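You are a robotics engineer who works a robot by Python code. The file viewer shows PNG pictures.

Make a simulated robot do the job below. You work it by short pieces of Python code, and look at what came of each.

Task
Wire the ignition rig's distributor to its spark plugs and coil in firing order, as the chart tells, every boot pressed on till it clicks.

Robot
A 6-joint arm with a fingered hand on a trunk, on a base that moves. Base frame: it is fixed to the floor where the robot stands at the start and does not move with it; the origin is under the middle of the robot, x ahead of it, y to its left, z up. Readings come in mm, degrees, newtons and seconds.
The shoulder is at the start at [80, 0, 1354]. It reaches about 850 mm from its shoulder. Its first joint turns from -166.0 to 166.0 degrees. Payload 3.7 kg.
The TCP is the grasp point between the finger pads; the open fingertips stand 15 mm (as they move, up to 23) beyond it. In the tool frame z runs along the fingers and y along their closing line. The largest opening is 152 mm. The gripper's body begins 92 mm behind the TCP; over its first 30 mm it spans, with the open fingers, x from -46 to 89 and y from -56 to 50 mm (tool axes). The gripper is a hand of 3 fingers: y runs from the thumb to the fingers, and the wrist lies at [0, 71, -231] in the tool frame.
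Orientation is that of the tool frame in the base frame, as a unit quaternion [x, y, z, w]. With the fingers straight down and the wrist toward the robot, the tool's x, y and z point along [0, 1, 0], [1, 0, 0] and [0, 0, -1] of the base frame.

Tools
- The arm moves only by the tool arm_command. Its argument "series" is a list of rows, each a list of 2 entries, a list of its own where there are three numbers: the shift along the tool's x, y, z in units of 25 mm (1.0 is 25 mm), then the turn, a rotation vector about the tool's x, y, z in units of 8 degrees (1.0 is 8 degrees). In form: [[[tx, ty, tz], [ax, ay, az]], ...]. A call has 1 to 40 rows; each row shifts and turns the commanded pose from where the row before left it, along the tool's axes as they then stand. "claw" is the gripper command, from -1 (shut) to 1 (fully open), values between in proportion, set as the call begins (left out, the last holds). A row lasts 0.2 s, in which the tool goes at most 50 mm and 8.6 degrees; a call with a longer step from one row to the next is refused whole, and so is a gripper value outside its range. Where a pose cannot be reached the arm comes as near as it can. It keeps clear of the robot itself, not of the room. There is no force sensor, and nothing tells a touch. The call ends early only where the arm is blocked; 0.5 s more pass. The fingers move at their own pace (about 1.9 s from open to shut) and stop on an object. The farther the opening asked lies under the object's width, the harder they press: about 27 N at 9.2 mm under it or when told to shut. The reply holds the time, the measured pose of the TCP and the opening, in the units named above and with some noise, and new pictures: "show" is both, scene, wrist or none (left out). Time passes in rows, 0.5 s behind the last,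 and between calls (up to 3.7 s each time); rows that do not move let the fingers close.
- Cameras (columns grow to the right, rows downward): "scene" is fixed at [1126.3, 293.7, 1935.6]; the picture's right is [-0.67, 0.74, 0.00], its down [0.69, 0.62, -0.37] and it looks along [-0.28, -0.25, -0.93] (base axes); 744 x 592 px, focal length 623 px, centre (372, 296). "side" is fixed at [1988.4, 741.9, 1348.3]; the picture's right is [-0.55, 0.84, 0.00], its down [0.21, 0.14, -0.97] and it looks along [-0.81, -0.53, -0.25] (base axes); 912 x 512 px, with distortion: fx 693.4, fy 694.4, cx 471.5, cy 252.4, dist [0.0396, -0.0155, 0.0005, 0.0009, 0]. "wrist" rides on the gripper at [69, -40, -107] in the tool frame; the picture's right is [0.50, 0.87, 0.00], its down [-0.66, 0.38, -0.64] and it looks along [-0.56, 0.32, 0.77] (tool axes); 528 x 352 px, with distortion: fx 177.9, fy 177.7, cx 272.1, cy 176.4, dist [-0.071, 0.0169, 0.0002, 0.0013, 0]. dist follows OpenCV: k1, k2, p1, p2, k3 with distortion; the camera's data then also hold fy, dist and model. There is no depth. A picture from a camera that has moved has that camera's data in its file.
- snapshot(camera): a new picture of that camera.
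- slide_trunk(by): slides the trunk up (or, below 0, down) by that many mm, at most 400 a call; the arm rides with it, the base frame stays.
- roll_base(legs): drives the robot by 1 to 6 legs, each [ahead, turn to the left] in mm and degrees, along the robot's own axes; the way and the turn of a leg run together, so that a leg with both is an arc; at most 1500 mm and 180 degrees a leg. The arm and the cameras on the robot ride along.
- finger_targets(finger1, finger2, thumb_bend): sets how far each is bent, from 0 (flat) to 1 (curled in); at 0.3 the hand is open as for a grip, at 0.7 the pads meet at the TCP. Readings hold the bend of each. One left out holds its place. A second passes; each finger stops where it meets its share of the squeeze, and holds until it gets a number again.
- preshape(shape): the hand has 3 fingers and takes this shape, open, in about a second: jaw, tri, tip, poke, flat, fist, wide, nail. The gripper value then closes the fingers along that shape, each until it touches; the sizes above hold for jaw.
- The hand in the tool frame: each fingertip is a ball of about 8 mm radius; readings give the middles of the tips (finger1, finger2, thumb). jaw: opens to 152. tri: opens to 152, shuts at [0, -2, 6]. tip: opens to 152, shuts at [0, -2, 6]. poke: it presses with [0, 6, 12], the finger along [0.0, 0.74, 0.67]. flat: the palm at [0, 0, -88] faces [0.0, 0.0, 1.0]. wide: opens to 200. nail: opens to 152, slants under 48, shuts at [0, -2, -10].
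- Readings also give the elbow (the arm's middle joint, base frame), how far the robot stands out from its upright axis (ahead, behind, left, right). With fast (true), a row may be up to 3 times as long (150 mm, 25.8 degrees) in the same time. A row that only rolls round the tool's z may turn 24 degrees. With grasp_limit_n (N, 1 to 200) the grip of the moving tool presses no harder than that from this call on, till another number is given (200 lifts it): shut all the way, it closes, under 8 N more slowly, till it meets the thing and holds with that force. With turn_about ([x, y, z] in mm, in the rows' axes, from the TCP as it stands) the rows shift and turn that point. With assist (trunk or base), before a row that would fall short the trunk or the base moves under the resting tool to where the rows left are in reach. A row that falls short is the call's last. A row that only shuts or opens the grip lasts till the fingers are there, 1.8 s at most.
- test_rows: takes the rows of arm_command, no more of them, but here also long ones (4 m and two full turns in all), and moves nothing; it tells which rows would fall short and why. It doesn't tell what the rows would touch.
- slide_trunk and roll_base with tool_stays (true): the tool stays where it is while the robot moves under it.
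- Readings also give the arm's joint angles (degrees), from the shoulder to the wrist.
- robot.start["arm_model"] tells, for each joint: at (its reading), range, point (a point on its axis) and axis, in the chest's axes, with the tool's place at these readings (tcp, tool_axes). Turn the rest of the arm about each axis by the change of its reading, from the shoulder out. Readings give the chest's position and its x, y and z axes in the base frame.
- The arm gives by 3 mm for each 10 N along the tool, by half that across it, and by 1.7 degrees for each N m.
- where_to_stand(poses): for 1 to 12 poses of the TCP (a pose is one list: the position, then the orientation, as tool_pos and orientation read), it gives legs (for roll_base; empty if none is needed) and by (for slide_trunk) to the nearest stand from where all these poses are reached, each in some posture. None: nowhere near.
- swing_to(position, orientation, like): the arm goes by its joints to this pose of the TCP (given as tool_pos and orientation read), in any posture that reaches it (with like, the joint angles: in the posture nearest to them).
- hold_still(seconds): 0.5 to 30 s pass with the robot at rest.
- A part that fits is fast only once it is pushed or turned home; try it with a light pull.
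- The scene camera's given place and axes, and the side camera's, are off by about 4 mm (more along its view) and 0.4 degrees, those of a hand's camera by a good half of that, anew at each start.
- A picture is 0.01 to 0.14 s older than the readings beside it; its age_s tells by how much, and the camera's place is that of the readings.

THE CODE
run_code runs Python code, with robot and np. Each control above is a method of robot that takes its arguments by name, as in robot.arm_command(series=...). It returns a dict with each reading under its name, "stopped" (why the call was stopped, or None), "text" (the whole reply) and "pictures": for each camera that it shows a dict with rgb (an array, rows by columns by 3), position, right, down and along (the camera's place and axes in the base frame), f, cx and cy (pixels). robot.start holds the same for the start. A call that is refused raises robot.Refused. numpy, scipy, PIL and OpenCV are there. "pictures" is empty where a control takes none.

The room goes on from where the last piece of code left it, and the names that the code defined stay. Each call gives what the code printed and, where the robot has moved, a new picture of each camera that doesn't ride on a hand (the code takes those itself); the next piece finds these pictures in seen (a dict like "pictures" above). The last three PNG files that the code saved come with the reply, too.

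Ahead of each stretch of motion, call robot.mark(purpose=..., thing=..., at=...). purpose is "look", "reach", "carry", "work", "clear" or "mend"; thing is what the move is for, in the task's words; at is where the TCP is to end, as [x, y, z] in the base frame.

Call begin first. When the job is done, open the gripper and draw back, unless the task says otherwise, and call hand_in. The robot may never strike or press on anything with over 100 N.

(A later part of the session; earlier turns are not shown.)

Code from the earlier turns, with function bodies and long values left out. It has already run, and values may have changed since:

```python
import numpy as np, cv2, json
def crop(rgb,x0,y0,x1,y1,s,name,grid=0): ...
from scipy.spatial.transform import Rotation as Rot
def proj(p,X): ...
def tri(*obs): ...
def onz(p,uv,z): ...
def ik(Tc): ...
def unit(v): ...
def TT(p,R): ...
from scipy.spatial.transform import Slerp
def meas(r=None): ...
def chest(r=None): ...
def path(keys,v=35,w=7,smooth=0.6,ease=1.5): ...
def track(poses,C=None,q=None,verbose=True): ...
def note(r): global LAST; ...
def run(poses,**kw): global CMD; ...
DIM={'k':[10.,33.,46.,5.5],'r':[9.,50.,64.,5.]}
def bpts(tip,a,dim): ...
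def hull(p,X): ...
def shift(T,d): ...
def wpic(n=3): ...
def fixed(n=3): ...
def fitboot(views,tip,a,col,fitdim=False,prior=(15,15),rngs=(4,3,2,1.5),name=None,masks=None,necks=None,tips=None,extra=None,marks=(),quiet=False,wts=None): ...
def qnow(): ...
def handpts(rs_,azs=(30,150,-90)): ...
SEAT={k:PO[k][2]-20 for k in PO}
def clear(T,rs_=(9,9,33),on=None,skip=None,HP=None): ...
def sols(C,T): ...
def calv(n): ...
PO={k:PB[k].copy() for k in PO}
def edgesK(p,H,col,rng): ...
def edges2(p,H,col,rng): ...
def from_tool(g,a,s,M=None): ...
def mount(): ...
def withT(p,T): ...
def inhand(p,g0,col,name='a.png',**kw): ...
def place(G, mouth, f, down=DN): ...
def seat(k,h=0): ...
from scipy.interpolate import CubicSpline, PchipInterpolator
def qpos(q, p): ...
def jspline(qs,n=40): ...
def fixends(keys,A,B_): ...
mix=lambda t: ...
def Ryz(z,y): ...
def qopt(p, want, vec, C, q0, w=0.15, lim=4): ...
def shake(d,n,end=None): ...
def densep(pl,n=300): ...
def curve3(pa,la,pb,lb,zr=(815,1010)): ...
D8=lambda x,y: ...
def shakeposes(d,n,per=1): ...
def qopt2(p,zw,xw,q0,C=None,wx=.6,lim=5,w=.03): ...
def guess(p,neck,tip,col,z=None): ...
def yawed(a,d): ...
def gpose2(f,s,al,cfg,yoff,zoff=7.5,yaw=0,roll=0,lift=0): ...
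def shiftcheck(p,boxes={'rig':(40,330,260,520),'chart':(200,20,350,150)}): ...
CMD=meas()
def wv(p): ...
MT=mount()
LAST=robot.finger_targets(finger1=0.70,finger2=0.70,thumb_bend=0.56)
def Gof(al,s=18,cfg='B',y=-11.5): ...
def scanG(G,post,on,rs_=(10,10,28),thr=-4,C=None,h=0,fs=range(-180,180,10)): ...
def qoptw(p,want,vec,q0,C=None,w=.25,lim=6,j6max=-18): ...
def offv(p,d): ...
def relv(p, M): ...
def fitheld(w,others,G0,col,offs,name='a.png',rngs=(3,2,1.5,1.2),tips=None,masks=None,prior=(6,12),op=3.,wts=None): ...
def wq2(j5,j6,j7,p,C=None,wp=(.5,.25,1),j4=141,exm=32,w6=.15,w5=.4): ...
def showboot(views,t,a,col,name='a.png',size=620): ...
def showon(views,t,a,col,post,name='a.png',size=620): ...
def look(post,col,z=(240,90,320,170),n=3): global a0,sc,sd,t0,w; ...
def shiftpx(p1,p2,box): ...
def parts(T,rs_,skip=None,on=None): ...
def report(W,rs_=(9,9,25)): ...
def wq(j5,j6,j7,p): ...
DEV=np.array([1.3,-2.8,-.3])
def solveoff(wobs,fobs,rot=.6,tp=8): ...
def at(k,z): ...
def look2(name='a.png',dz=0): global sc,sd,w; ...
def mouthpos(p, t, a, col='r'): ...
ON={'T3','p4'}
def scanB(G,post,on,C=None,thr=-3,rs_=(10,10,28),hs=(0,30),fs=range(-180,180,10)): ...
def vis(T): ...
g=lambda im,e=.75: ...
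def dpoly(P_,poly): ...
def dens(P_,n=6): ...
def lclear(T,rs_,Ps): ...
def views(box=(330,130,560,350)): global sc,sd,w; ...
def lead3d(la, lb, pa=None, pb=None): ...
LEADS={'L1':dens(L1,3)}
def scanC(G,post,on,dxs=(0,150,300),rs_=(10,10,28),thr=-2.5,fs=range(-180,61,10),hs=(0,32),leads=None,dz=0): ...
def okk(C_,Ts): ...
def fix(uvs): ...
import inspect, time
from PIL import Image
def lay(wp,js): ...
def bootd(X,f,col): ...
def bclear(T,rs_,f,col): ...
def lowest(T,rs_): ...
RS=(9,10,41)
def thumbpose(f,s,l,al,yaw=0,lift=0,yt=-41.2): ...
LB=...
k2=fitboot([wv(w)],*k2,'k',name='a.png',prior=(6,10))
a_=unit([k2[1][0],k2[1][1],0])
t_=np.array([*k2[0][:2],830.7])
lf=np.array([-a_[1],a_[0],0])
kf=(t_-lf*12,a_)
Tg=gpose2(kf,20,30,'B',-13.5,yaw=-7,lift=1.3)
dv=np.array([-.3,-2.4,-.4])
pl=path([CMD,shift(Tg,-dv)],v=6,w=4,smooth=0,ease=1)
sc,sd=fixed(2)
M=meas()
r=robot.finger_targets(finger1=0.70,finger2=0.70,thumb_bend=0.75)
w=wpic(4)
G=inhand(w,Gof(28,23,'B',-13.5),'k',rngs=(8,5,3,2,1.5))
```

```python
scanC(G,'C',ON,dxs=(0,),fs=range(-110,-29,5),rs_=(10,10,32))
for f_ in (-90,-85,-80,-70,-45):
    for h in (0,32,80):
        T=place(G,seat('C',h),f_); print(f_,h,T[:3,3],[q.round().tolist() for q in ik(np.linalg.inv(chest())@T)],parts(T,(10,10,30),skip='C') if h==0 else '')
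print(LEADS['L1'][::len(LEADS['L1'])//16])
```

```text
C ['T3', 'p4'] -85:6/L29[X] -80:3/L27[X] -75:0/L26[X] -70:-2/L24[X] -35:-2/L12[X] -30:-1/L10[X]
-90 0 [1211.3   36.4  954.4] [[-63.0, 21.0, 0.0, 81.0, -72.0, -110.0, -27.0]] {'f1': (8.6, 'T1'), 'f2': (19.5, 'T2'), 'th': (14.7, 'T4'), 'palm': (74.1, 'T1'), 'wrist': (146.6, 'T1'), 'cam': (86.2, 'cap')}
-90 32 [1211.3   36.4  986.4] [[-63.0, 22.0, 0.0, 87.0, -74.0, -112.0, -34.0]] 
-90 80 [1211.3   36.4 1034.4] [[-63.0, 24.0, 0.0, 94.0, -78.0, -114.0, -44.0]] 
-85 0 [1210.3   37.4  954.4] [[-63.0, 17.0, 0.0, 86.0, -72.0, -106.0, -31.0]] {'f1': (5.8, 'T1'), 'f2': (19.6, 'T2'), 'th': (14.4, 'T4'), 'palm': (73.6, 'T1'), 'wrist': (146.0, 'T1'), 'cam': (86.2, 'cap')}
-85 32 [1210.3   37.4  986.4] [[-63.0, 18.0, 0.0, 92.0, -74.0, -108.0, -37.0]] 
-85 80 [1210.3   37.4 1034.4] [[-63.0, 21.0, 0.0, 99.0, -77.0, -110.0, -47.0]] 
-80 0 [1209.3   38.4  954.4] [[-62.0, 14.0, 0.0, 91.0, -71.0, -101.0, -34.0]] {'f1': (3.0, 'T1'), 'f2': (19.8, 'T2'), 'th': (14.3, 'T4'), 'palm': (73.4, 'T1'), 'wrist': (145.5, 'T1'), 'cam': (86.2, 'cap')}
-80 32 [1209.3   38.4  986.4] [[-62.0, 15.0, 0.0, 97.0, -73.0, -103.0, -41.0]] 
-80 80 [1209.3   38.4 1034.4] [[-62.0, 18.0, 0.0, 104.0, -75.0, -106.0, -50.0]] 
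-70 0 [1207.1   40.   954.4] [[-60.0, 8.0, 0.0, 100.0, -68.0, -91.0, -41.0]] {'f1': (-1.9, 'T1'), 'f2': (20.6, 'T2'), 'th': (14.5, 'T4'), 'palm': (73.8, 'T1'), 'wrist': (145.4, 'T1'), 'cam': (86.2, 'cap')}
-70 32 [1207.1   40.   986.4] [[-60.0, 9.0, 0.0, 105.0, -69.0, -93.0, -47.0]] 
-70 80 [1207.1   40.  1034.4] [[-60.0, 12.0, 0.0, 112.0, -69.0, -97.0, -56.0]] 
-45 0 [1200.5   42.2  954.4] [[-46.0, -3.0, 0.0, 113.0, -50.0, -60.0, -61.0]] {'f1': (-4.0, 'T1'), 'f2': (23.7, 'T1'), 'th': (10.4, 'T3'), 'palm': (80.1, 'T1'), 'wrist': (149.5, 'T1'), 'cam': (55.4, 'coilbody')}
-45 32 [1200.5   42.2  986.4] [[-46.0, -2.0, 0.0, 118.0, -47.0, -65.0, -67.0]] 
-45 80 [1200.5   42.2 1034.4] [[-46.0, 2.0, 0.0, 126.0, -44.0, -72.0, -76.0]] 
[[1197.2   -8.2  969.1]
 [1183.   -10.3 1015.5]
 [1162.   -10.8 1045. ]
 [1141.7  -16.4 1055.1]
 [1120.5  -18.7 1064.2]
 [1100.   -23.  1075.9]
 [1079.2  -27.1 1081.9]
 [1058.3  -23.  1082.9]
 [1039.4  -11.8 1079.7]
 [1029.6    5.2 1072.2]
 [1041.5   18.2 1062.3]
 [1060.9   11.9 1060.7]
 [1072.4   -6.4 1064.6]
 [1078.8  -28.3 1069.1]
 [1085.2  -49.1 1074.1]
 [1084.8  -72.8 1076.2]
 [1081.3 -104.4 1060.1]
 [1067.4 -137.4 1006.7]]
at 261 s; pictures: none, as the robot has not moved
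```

```python
def sdbox(X,lo,hi):
    c=(np.array(lo)+hi)/2; h=(np.array(hi)-lo)/2; d=np.abs(X-c)-h; o=np.maximum(d,0); L=np.linalg.norm(o,axis=1); sg=np.sign(X-c)
    ins=L==0; k=d.argmax(1); N=np.where(ins[:,None],np.eye(3)[k],o/np.maximum(L,1e-9)[:,None])*sg
    return np.where(ins,d.max(1),L),N
def sdcyl(X,c,r,top):
    v=X[:,:2]-c[:2]; rr=np.linalg.norm(v,axis=1)+1e-9; d=np.c_[rr-r,X[:,2]-top]; o=np.maximum(d,0); L=np.linalg.norm(o,axis=1); ins=L==0
    n2=np.where(ins[:,None],np.eye(2)[d.argmax(1)],o/np.maximum(L,1e-9)[:,None]); return np.where(ins,d.max(1),L),np.c_[v/rr[:,None]*n2[:,:1],n2[:,1]]
RZT=Rot.from_euler('z',-1.8,degrees=True).as_matrix(); CT=np.array([1000.,0,0])
def envsd(X,on):
    Y=(X-CT)@RZT+CT; o=[]
    for lo,hi in [((493,-330,780),(1450,188,818)),((918,-250,780),(1425,134,826)),((1012,-222,780),(1384,-100,907)),((1018,-217,780),(1378,-175,928)),((498,-270,780),(885,-232,1000))]:
        d,n=sdbox(Y,lo,hi); o.append((d,n@RZT.T))
    cy=[(PO['C'],48,911),(PO['C']+[68,-3,0],24,885),(PO['coil'],26,934)]
    for k,c in PO.items():
        dm=DIM['r' if k[0]=='p' else 'k']; cy.append((c,dm[0],SEAT[k]+dm[2]-6) if k in on else (c,6,c[2]))
    o+=[sdcyl(X,*c) for c in cy]; return o
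def skew(v): 
    S_=np.zeros(v.shape[:-1]+(3,3)); S_[...,0,1]=-v[...,2]; S_[...,0,2]=v[...,1]; S_[...,1,0]=v[...,2]; S_[...,1,2]=-v[...,0]; S_[...,2,0]=-v[...,1]; S_[...,2,1]=v[...,0]; return S_
class Rod:
    # chain from the held boot's neck; segment axis = local x; the last link is the free boot
    def __init__(s,pts,F0,bdir,col='k',n=20,EI=1400,GJ=1000,ty=8,wl=4.4e-4,wb=.1,mu=.8,L=None):
        pts=np.array(pts); d=np.r_[0,np.cumsum(np.linalg.norm(np.diff(pts,axis=0),axis=1))]; cs=CubicSpline(d,pts); P=cs(np.linspace(0,d[-1],600)); d=np.r_[0,np.cumsum(np.linalg.norm(np.diff(P,axis=0),axis=1))]
        P=np.array([np.interp(np.linspace(0,d[-1],n+1),d,P[:,j]) for j in range(3)]).T; s.l=np.linalg.norm(np.diff(P,axis=0),axis=1).mean(); s.n=n; s.L=d[-1]; s.col=col
        ts=[unit(v) for v in np.diff(P,axis=0)]+[unit(bdir)]; R=F0[:3,:3]; Rs=[]
        for t in ts:
            ax=np.cross(R[:,0],t); sn=np.linalg.norm(ax); R=Rot.from_rotvec(ax/max(sn,1e-9)*np.arctan2(sn,R[:,0]@t)).as_matrix()@R; Rs.append(R)
        s.R=np.array(Rs); s.F=F0.copy(); s.rest=s.rel(); s.K=np.array([GJ,EI,EI])/s.l; s.ty=ty; s.mu=mu; Lb=DIM[col][2]; rb=DIM[col][0]
        s.seg=np.r_[np.repeat(np.arange(n),3),[n]*4]; s.off=np.r_[np.tile(np.array([1,2,3])/3*s.l,n),[6,Lb-DIM[col][1]+2,(2*Lb-DIM[col][1])/2,Lb-3]]; s.rad=np.r_[[3.6]*(3*n),[7,rb,rb,rb]]
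        s.wt=np.r_[[wl*s.l/3]*(3*n),np.array([.1,.3,.35,.25])*wb]; s.mask=(s.seg[:,None]>=np.arange(n+1)[None]).astype(float)
        m=len(s.seg); s.far=np.triu(np.ones((m,m),bool),7)
    def rel(s): return np.einsum('nji,njk->nik',np.concatenate([s.F[None,:3,:3],s.R[:-1]]),s.R)
    def geo(s):
        J=s.F[:3,3]+np.vstack([np.zeros(3),np.cumsum(s.R[:-1,:,0]*s.l,0)]); return J,J[s.seg]+s.R[s.seg,:,0]*s.off[:,None]
    def err(s): return Rot.from_matrix(np.einsum('nji,njk->nik',s.rest,s.rel())).as_rotvec()
    def step(s,F,on,sph=None,it=12,c=4e-5,kc=.6):
        J0,X0=s.geo(); R0=s.R.copy(); s.F=F.copy(); n1=s.n+1
        for _ in range(it):
            J,X=s.geo(); A=-skew(X[:,None]-J[None])*s.mask[:,:,None,None]; A=A.transpose(0,2,1,3).reshape(len(X),3,3*n1)
            e=s.err(); H=np.zeros((3*n1,3*n1)); b=-np.einsum('nij,nj->ni',s.R,e*s.K).ravel()
            for j in range(n1): H[3*j:3*j+3,3*j:3*j+3]=(s.R[j]*s.K)@s.R[j].T
            Af=A.reshape(-1,3*n1); b+=Af.T@(np.c_[np.zeros((len(X),2)),-s.wt]-c*(X-X0)).ravel(); H+=(c+1.5e-5)*Af.T@Af
            cs=[]
            for d,N in envsd(X,on):
                for i in np.nonzero(d-s.rad<.3)[0]: cs.append((i,s.rad[i]-d[i],N[i],s.mu))
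            if sph is not None:
                V_=X[:,None]-sph[None,:,:3]; D=np.linalg.norm(V_,axis=2); P=s.rad[:,None]+sph[None,:,3]-D; k=P.argmax(1)
                for i in np.nonzero(P.max(1)>-.3)[0]:
                    if i>1: cs.append((i,P[i,k[i]],V_[i,k[i]]/D[i,k[i]],0))
            for i,p,N,mu in cs:
                a=N@A[i]; p_=min(p,2.); wgt=kc if p>0 else kc*.02; H+=wgt*np.outer(a,a); b+=a*wgt*(p_ if p>0 else 0)
                if p>0 and mu:
                    rv=-N*s.rad[i]; k=s.seg[i]; dx=X[i]-X0[i]+rv-R0[k]@s.R[k].T@rv; Pt=np.eye(3)-np.outer(N,N); dx=Pt@dx
                    At=Pt@(A[i]+np.kron(s.mask[i],-skew(rv))); ww=mu*min(kc*p,.3)/max(np.linalg.norm(dx),.15); H+=ww*At.T@At; b-=ww*At.T@dx
            D=np.linalg.norm(X[:,None]-X[None],axis=2); P=s.rad[:,None]+s.rad[None]+1.5-D
            for i,j in zip(*np.nonzero((P>0)&s.far)):
                N=(X[i]-X[j])/D[i,j]; a=N@(A[i]-A[j]); H+=.3*np.outer(a,a); b+=a*.3*min(P[i,j],2)
            dl=np.linalg.solve(H,b); mx=np.abs(Af@dl).max(); dl=dl.reshape(-1,3)*min(1,3/max(mx,1e-9))
            s.R=Rot.from_rotvec(np.cumsum(dl,0)).as_matrix()@s.R
            e=s.err(); m=np.linalg.norm(e*s.K,axis=1); ex_=np.maximum(0,1-s.ty/np.maximum(m,1e-9)); s.rest=s.rest@Rot.from_rotvec(e*ex_[:,None]*.5).as_matrix()
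        return np.abs(s.geo()[1]-X0).max()
    def boot(s):
        J,X=s.geo(); a=s.R[-1][:,0]; return J[-1]+a*DIM[s.col][2],a
def neckF(T,G,col):
    t,a=G; n=unit(np.array([0,0,1.])-a*a[2]); return T@TT(t-a*DIM[col][2],np.array([-a,n,np.cross(-a,n)]).T)
def hsph(T,rs_=(10,10,25)):
    X=handpts(rs_); return np.c_[X[:,:3]@T[:3,:3].T+T[:3,3],X[:,3]]
import copy
def simpath(rod,poses,G,col,T_start,on=None,sub=5,extra=None,settle=25):
    rod=copy.deepcopy(rod); on=ON if on is None else on; out=[]; Tp_=T_start
    ex_=np.vstack([np.c_[dens(v),np.full(len(dens(v)),3.5)] for v in LEADS.values()]) if extra is None else extra
    for T in poses:
        sl=Slerp([0,1],Rot.from_matrix([Tp_[:3,:3],T[:3,:3]]))
        for t in np.arange(1,sub+1)/sub:
            Ti=TT(Tp_[:3,3]*(1-t)+T[:3,3]*t,sl(t).as_matrix()); rod.step(neckF(Ti,G,col),on,np.vstack([hsph(Ti),ex_]),it=6)
        Tp_=T; out.append(rod.geo()[1])
    for _ in range(settle):
        if rod.step(neckF(T,G,col),on,np.vstack([hsph(T),ex_]),it=4)<.3: break
    out.append(rod.geo()[1]); return rod,out
from scipy.interpolate import CubicSpline
sc,sd=fixed(2); crop(sc['rgb'],300,300,420,490,6,'a.png',10); crop(sd['rgb'],440,310,550,410,9,'b.png',10)
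```

```text
at 261 s; pictures: a.png, b.png
```

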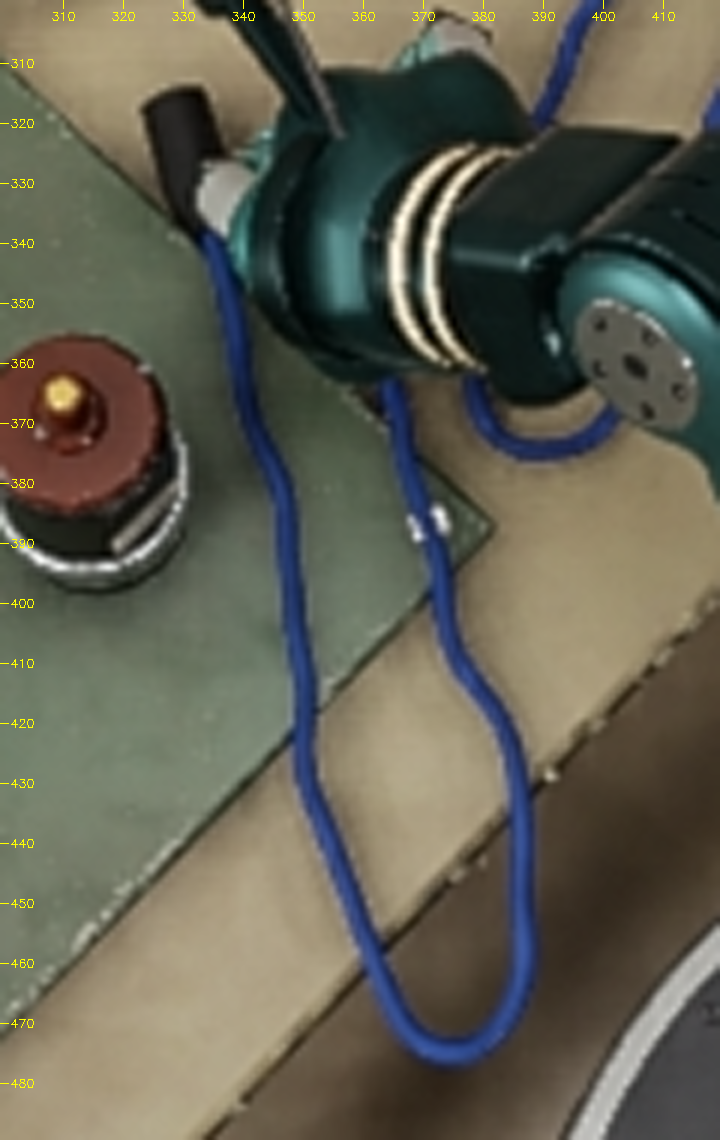

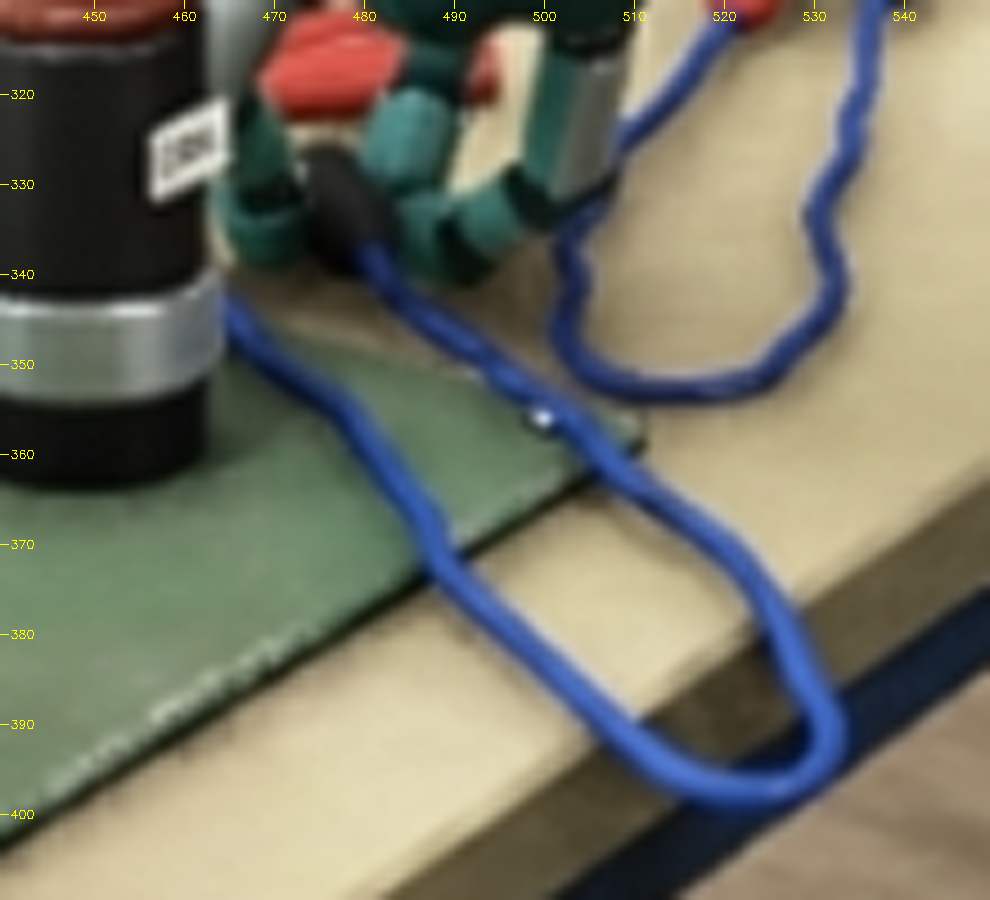

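```python
print(tri((sc,(375,475)),(sd,(527,397))))
M=meas(); F0=neckF(M,G,'k')
px=[(365.5,365),(369,382),(373,399),(376,410),(384,421),(386.5,435),(386.5,455),(384,469),(375,475),(366.5,470),(360,455),(351,431),(349.5,412),(346.5,382),(340,366),(337,348),(333.5,338)]
zs_=[834,834,834,834,833,833,832,832,832,832,832,831,831,831,831,830.5,830.5]
P0=np.array([F0[:3,3]]+[onz(sc,u,z) for u,z in zip(px,zs_)]); b1=guess(sc,(333.5,338),(328,315.5),'k')
import matplotlib
```

```text
(array([1043.1,  228.5,  819.3]), [np.float64(2.8946729690280013), np.float64(2.894672969027852)])
Traceback (most recent call last):
  File "code177", line 6, in <module>
    import matplotlib
ModuleNotFoundError: No module named 'matplotlib'
at 261 s; pictures: none, as the robot has not moved
```

```python
zs_=[833,833,832,831,830,828,824,822,821,822,825,829,830,830.5,830.5,830.5,830.5]
P0=np.array([F0[:3,3]]+[onz(sc,u,z) for u,z in zip(px,zs_)])
def simshow(curves,name,bs=(130,250,430,540),bd=(310,190,560,430),s=3.5):
    ims=[]
    for p,b,k in ((sc,bs,s),(sd,bd,s*(bs[3]-bs[1])/(bd[3]-bd[1]))):
        im=cv2.resize(np.ascontiguousarray((p['rgb'][b[1]:b[3],b[0]:b[2]]*.6+60).astype(np.uint8)),None,fx=k,fy=k,interpolation=cv2.INTER_CUBIC)
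        for i,X in enumerate(curves):
            col=[(255,0,0),(255,160,0),(255,255,0),(0,255,0),(0,255,255),(255,0,255),(255,255,255),(0,0,0)][i%8]; uv=((np.array([proj(p,x) for x in X])-b[:2]+.5)*k).astype(np.int32)
            cv2.polylines(im,[uv],False,col,2); cv2.polylines(im,[uv[-4:]],False,col,9)
        ims.append(im)
    h=min(i.shape[0] for i in ims); Image.fromarray(np.hstack([i[:h] for i in ims])).save(name)
def binfo(r_):
    t,a=r_.boot(); return f"mouth {t.round()} az {np.degrees(np.arctan2(a[1],a[0]))%360:.0f} el {np.degrees(np.arcsin(a[2])):.0f}"
Th=place(G,seat('C',36),-83); qh_=ik(np.linalg.inv(chest())@Th)[0]
WW=[qnow(),wq2(18,-68,105,(865,40,880)),wq2(-5,-85,70,(930,75,990)),wq2(-40,-100,20,(1060,75,1030)),wq2(-65,-105,-25,(1170,55,1030)),qh_]
ks=jspline(WW,60); ks=fixends(ks,CMD,Th); pl=path(ks,v=32,w=7,smooth=.3); track(pl)
for T in pl[::2]: print(T[:3,3],'neckdir',-(T[:3,:3]@G[1])*100,clear(T,(10,10,25)),lclear(T,(10,10,25),LEADS['L1']))
PS=[dict(EI=1400,GJ=1000,ty=8),dict(EI=1400,GJ=1000,ty=20),dict(EI=3000,GJ=2000,ty=12),dict(EI=700,GJ=500,ty=6),dict(EI=1400,GJ=1000,ty=12,wb=.2)]
t_=time.time(); res=[]
for p_ in PS:
    rod=Rod(P0,F0,b1[1],**p_); r_,o=simpath(rod,pl,G,'k',M); res.append(o); print(rod.L,binfo(r_),time.time()-t_)
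simshow([o[-1] for o in res],'a.png'); simshow(res[0][::4],'b.png')
```

```text
rows 34 maxstep 6.2 minmarg 6.1 end [ -62.8   17.1    0.    94.6  -73.6 -106.2  -39.6]
[856.7  34.4 849.7] neckdir [66.1 75.  -2.5] (14.1, 'table', 'f2') 144.3
[865.6  45.9 889.1] neckdir [ 51.7  84.6 -13. ] (32.0, 'coilbody', 'th') 100.4
[878.7  55.9 919.4] neckdir [ 33.9  91.6 -21.4] (18.9, 'coilbody', 'th') 66.0
[893.4  64.6 946.9] neckdir [ 13.9  95.3 -27. ] (21.6, 'coilbody', 'th') 51.7
[908.9  71.6 970.4] neckdir [ -6.8  95.4 -29.2] (33.5, 'coilbody', 'th') 61.3
[925.6  74.7 986.6] neckdir [-27.1  92.3 -27.3] (39.0, 'coilbody', 'th') 81.0
[945.2  73.3 996.2] neckdir [-45.8  86.3 -21.5] (37.9, 'coilbody', 'th') 79.5
[ 968.8   71.6 1005.6] neckdir [-61.9  77.4 -13.2] (30.3, 'coil', 'th') 65.8
[ 995.1   71.2 1014.3] neckdir [-74.6  66.5  -2.4] (30.4, 'coil', 'th') 53.4
[1022.3   72.5 1021.8] neckdir [-83.   54.7  10.8] (41.1, 'coil', 'th') 49.0
[1048.    74.9 1027.3] neckdir [-86.3  43.3  26.1] (56.5, 'coil', 'th') 45.0
[1070.6   75.6 1030.2] neckdir [-83.9  33.4  43. ] (69.6, 'coil', 'th') 45.5
[1098.8   71.9 1032.3] neckdir [-76.3  24.8  59.7] (81.8, 'coilbody', 'th') 53.4
[1130.8   65.7 1033.1] neckdir [-63.5  17.9  75.1] (91.6, 'T4', 'th') 63.2
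[1162.4   57.6 1031. ] neckdir [-46.1  12.5  87.9] (71.0, 'T3', 'f1') 47.8
[1188.2   48.4 1017.7] neckdir [-25.    7.2  96.6] (51.9, 'T3', 'f1') 40.5
[1207.4   39.5  994.6] neckdir [-3.5  1.1 99.9] (30.3, 'C', 'f1') 29.4
534.6242569008579 mouth [885. -39. 829.] az 230 el 0 7.5147998332977295
534.6242569008579 mouth [892. -43. 828.] az 232 el -13 14.894537925720215
534.6242569008579 mouth [887. -44. 829.] az 230 el -5 22.32894515991211
534.6242569008579 mouth [885. -36. 829.] az 228 el -0 30.223376274108887
534.6242569008579 mouth [887. -40. 829.] az 231 el -2 39.409907817840576
at 261 s; pictures: none, as the robot has not moved
```

```python
print(len(res),len(res[0]))
simshow([o[-1] for o in res],'a.png'); simshow(res[0][::5],'b.png')
```

```text
5 35
at 261 s; pictures: none, as the robot has not moved
```

```python
import os
print(os.getcwd(), [(f,os.path.getmtime(f),os.path.getsize(f)) for f in os.listdir('.') if f.endswith('.png')][:6])
print(Image.open('a.png').size)
```

```text
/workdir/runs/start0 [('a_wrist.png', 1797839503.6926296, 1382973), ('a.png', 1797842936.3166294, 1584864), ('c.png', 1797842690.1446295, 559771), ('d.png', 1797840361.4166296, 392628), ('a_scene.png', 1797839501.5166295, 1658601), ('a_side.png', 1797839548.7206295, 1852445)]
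(2107, 1015)
at 261 s; pictures: none, as the robot has not moved
```

```python
simshow([o[-1] for o in res],'a.png',s=2.5); simshow(res[0][::5],'b.png',s=2.5)
```

```text
at 261 s; pictures: a.png, b.png
```

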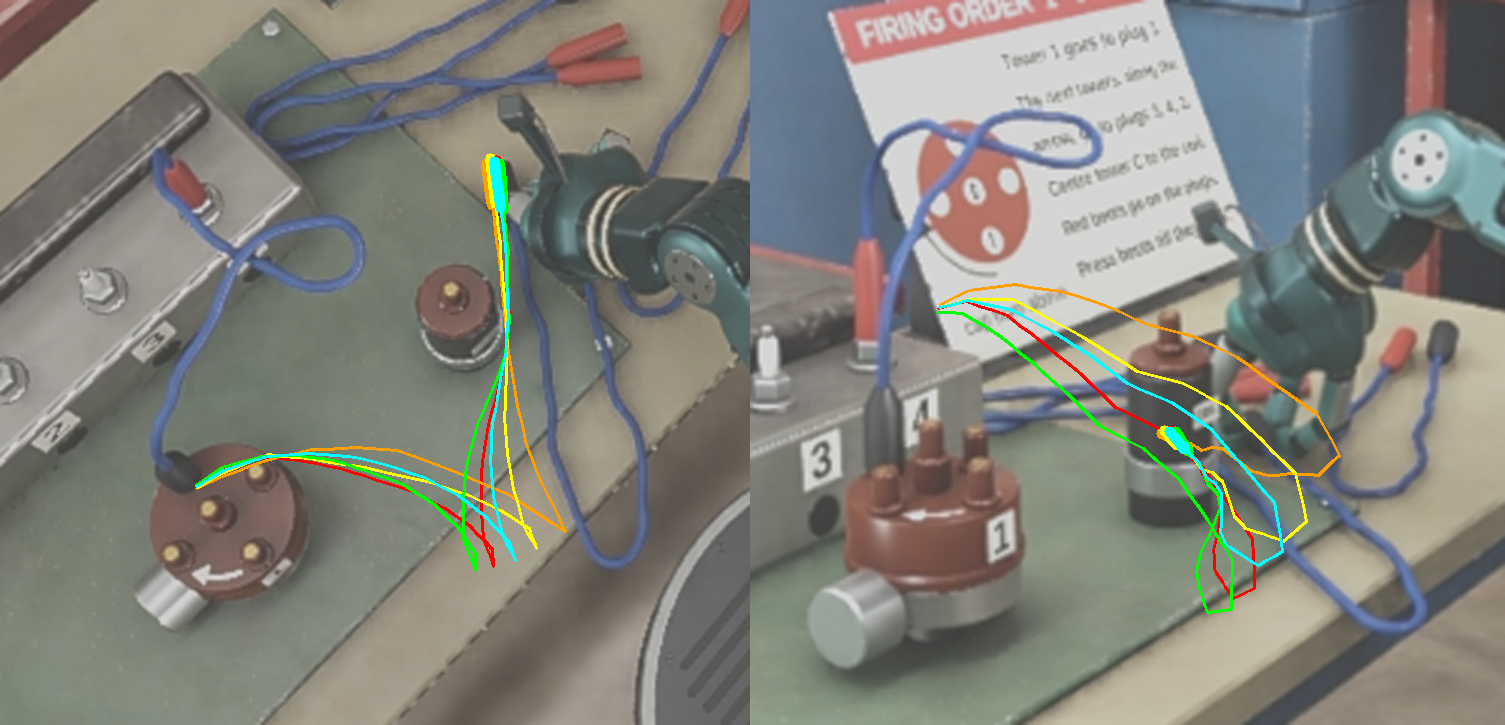

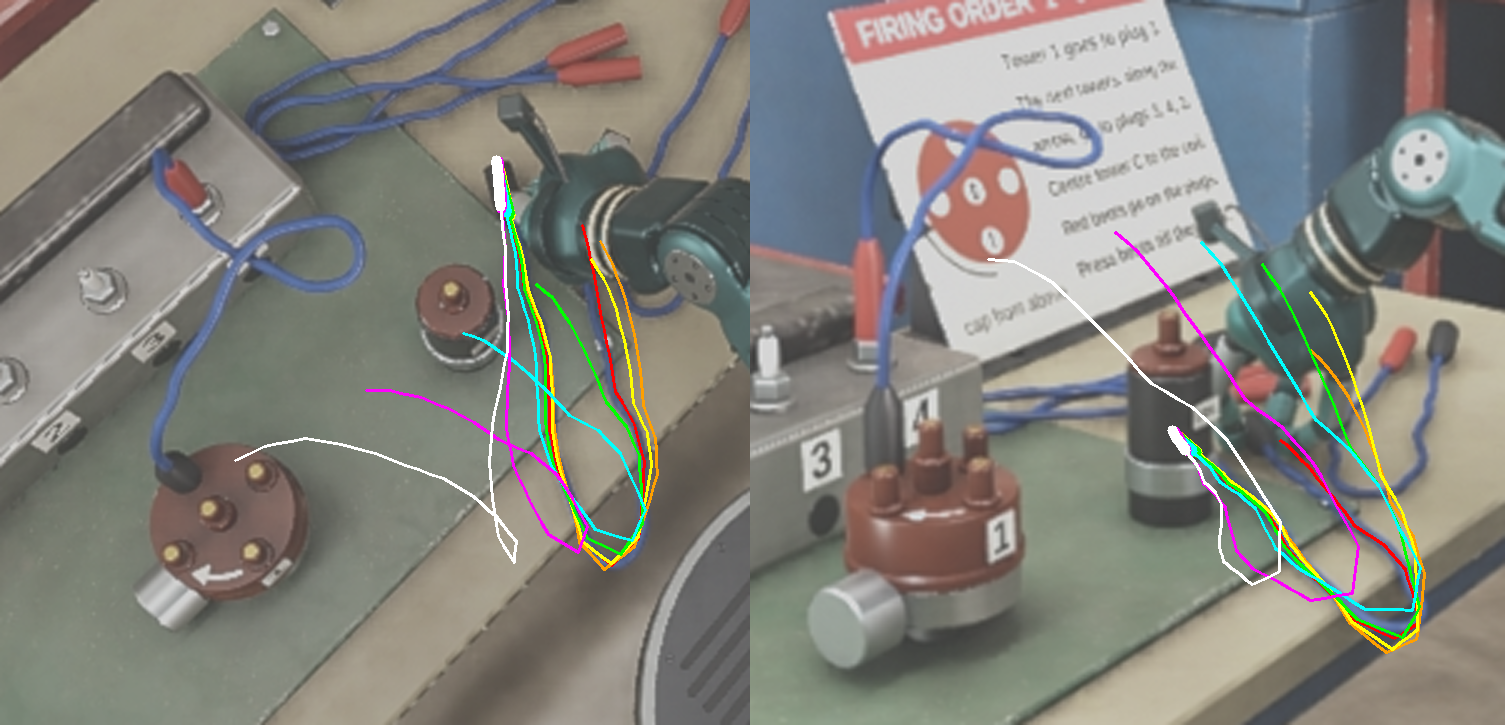

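```python
ks=jspline(WW,60); ks=fixends(ks,CMD,shift(Th,-DEV)); pl=path(ks,v=32,w=7,smooth=.3); ok,ms,qs=track(pl)
robot.mark(purpose="carry",thing="coil lead's black boot to centre tower C",at=Th[:3,3].round().tolist())
r=run(pl); print(r['fingertips'])
views((310,190,560,430)); crop(sc['rgb'],150,270,430,550,4,'a.png',20)
```

```text
rows 34 maxstep 6.3 minmarg 5.9 end [ -63.    16.7    0.    95.2  -73.8 -106.5  -39.8]
t 268.0 pos [1210.6, 38.2, 990.0] dev [ 2.  -2.4 -0.7] ang [-0.  -0.1 -0. ] q [-62.8, 17.2, 0.0, 94.7, -73.7, -106.2, -39.7] stopped None
[[8.1, 5.2, 7.5], [-6.9, 4.7, 6.2], [0.0, -25.7, 11.0]]
at 269 s; pictures: scene, side, c.png, b.png, a.png
```

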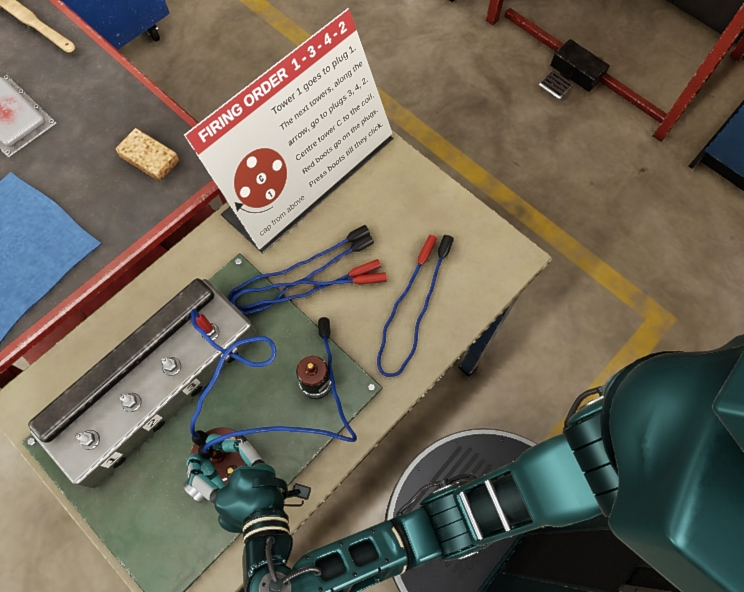

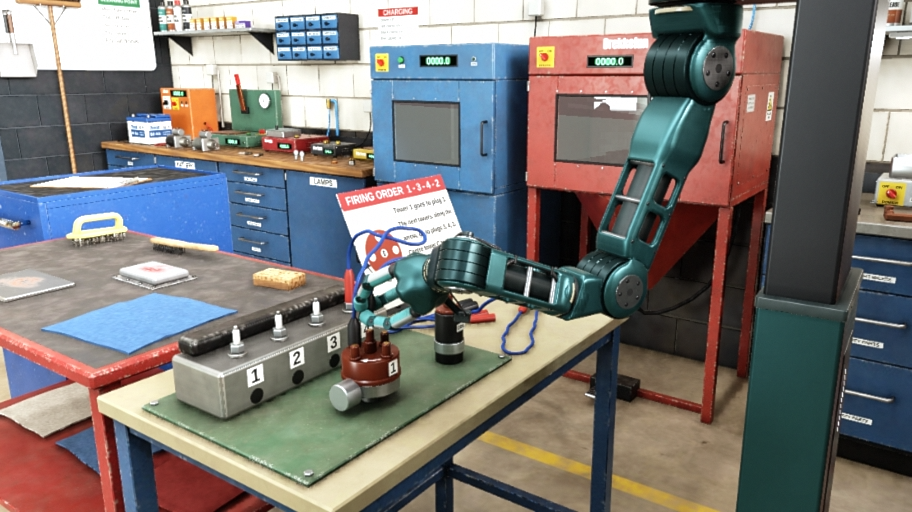

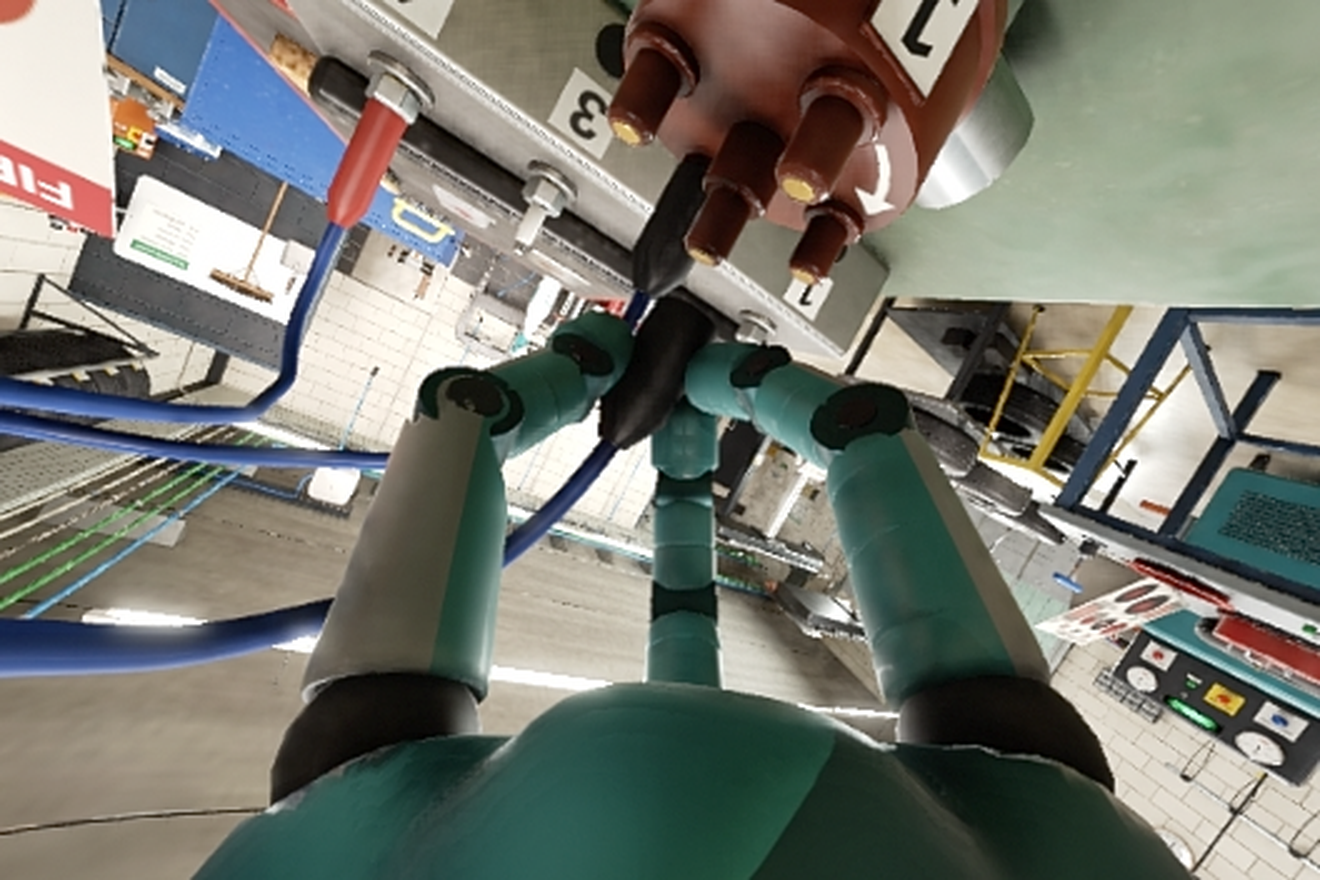

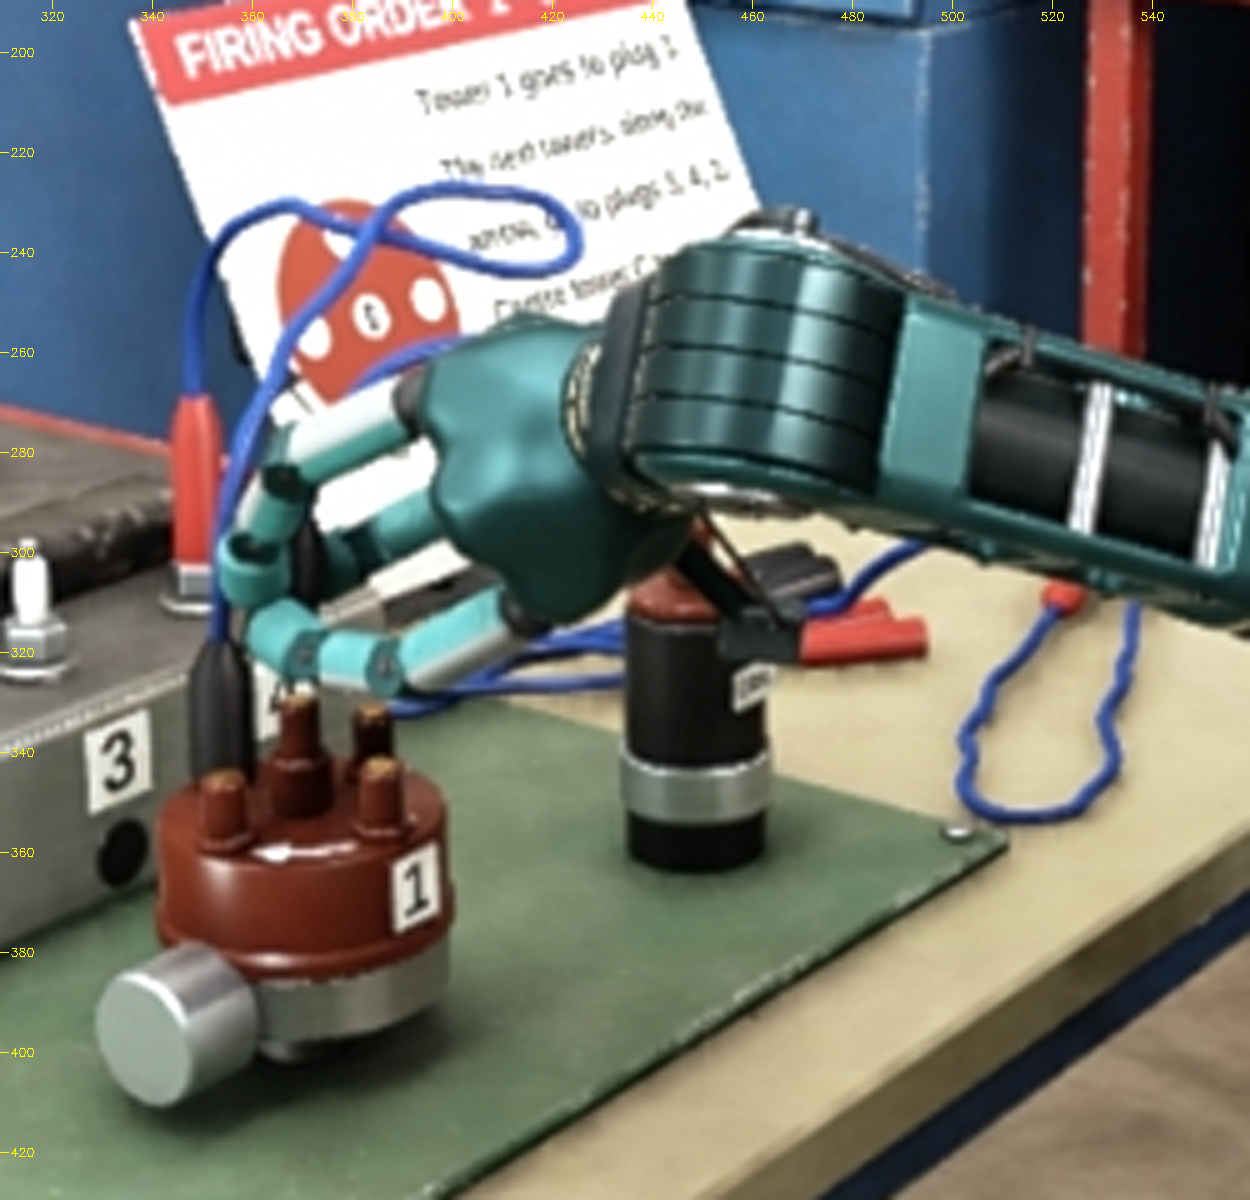

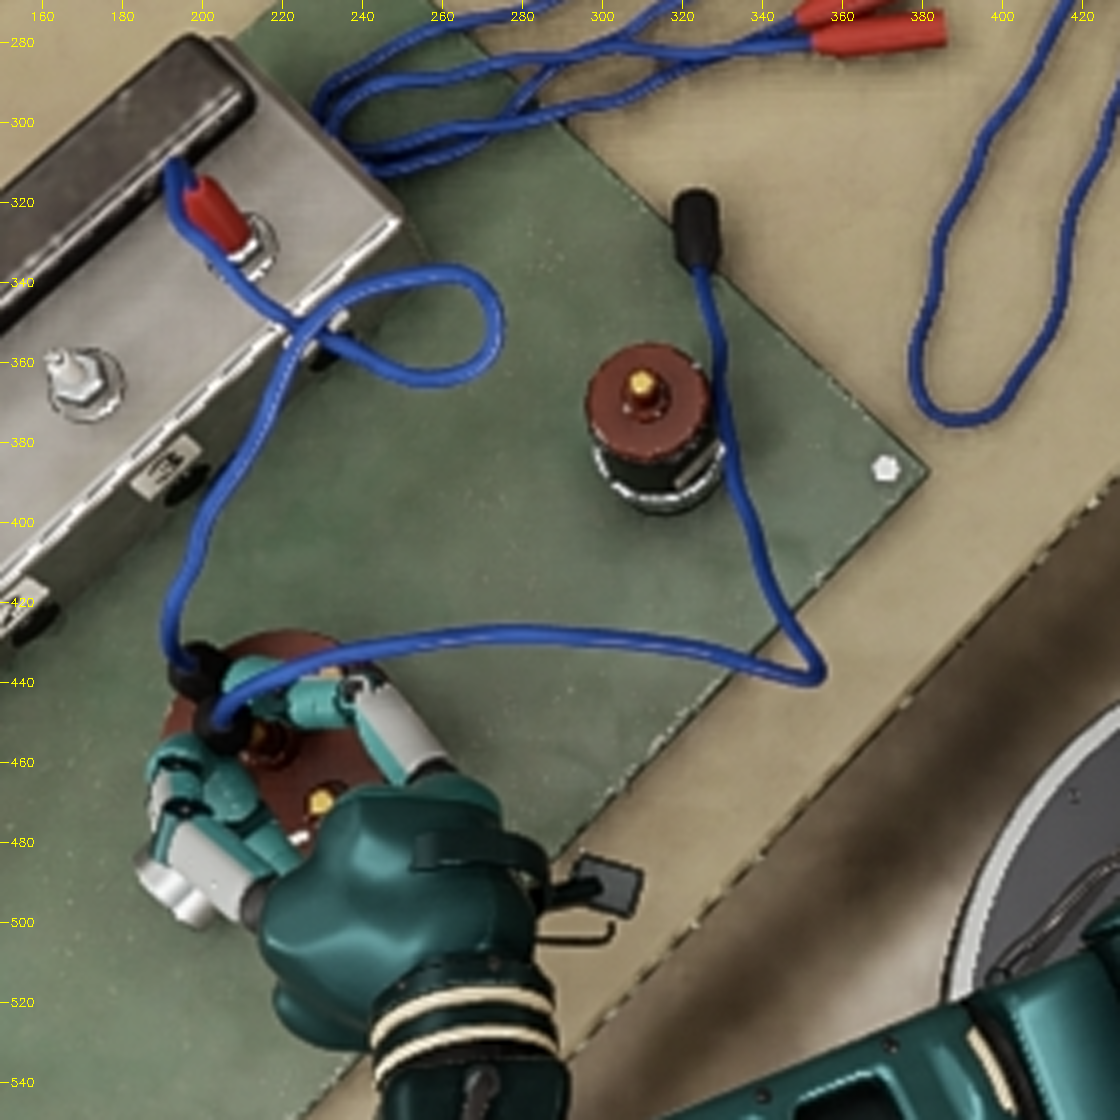

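```python
sc,sd=fixed(4); w=wpic(5)
G_old=G; G=inhand(w,G,'k',name='a.png',rngs=(3,2,1.5))
crop(g(w['rgb'],.6),232,35,352,185,7,'b.png',10); crop(g(sd['rgb'],.6),340,275,400,365,11,'c.png',10)
for k in ('C','T1','T2','T4','p3'): print(k,proj(wv(w),PO[k]),proj(sd,PO[k]))
M=meas(); t_=M[:3,:3]@G[0]+M[:3,3]; print(t_,M[:3,:3]@G[1]*100,proj(wv(w),t_),proj(sd,t_),proj(sc,t_-M[:3,:3]@G[1]*46))
```

```text
mouth in tool [17.4 -9.4 23.9] axis [83.4 12.7 53.8] tilt 32.5 tips s [14.8 28.  23.5] dist [18.7 17.8 13.5] h [-10.1  -3.1  -0.3]
C [282.8 105.8] [369.1 329.8]
T1 [321.3  80.2] [385.8 343.1]
T2 [322.4 114.1] [354.2 345. ]
T4 [253.2  57.2] [384.  331.9]
p3 [207.9 102.8] [315.3 298.2]
[1202.    24.7  963.4] [  9.4  -3.9 -99.5] [275.4 126.2] [366.7 320.9] [203.7 446.9]
at 269 s; pictures: a.png, b.png, c.png
```

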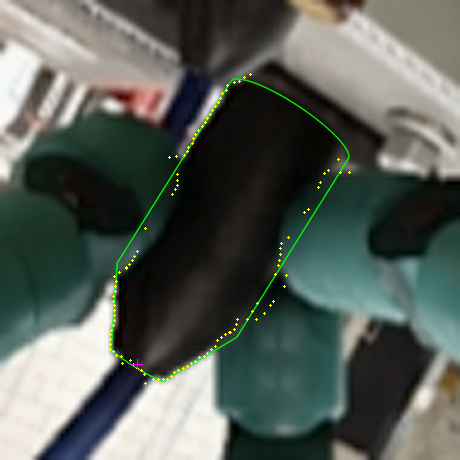

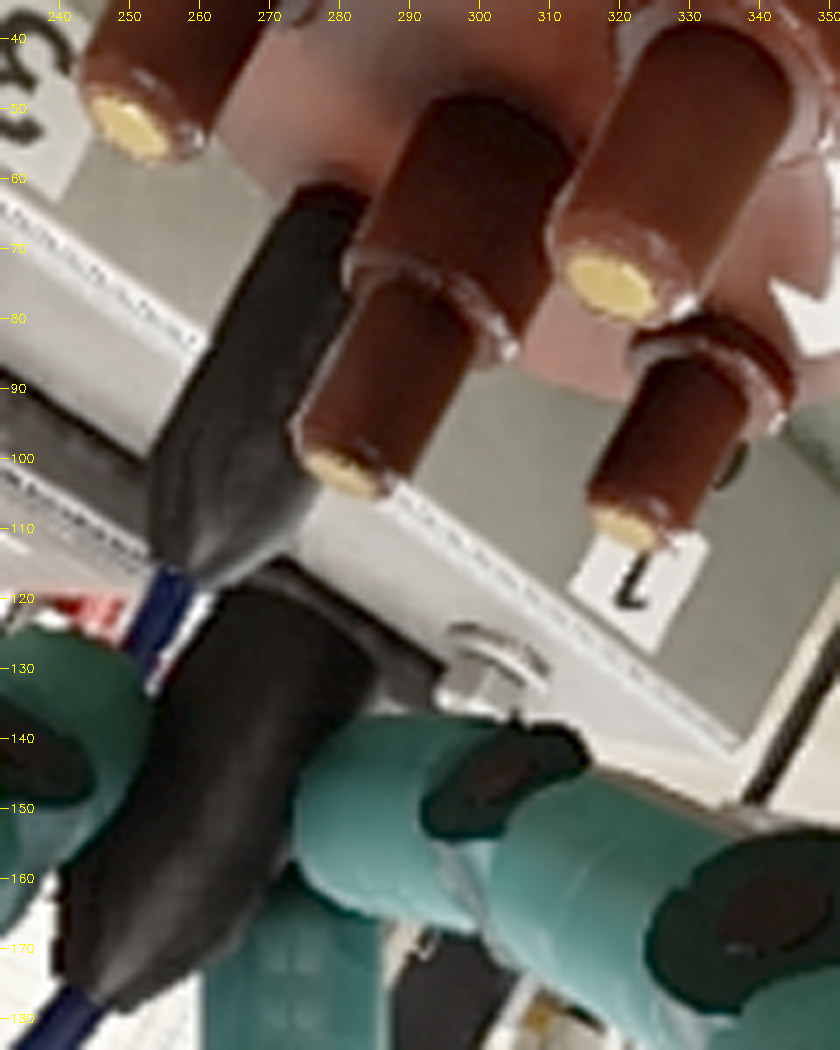

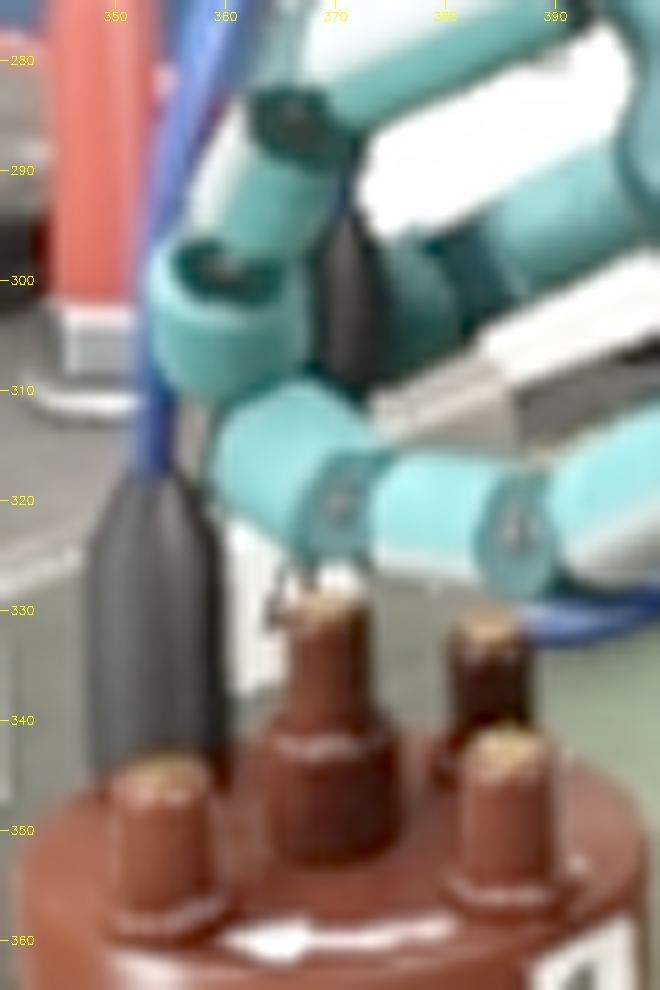

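```python
w=wpic(10)
def darkcrop(p,b,s,name,mx=80,Xs=()):
    im=np.clip(p['rgb'].astype(float)/mx,0,1)**.8*255; crop(im.astype(np.uint8),*b,s,name,10)
    if len(Xs):
        im=np.array(Image.open(name))
        for X,c in zip(Xs,[(255,255,0),(0,255,0),(255,0,255)]): cv2.polylines(im,[((np.array(hull(p,X))-b[:2]+.5)*s).astype(np.int32)],True,c,1)
        Image.fromarray(im).save(name)
darkcrop(withT(w,MT),(230,108,300,188),12,'a.png',Xs=[bpts(*G,DIM['k']),bpts(*G_old,DIM['k'])])
darkcrop(sc,(190,430,225,470),20,'b.png',mx=120)
```

```text
at 269 s; pictures: a.png, b.png
```

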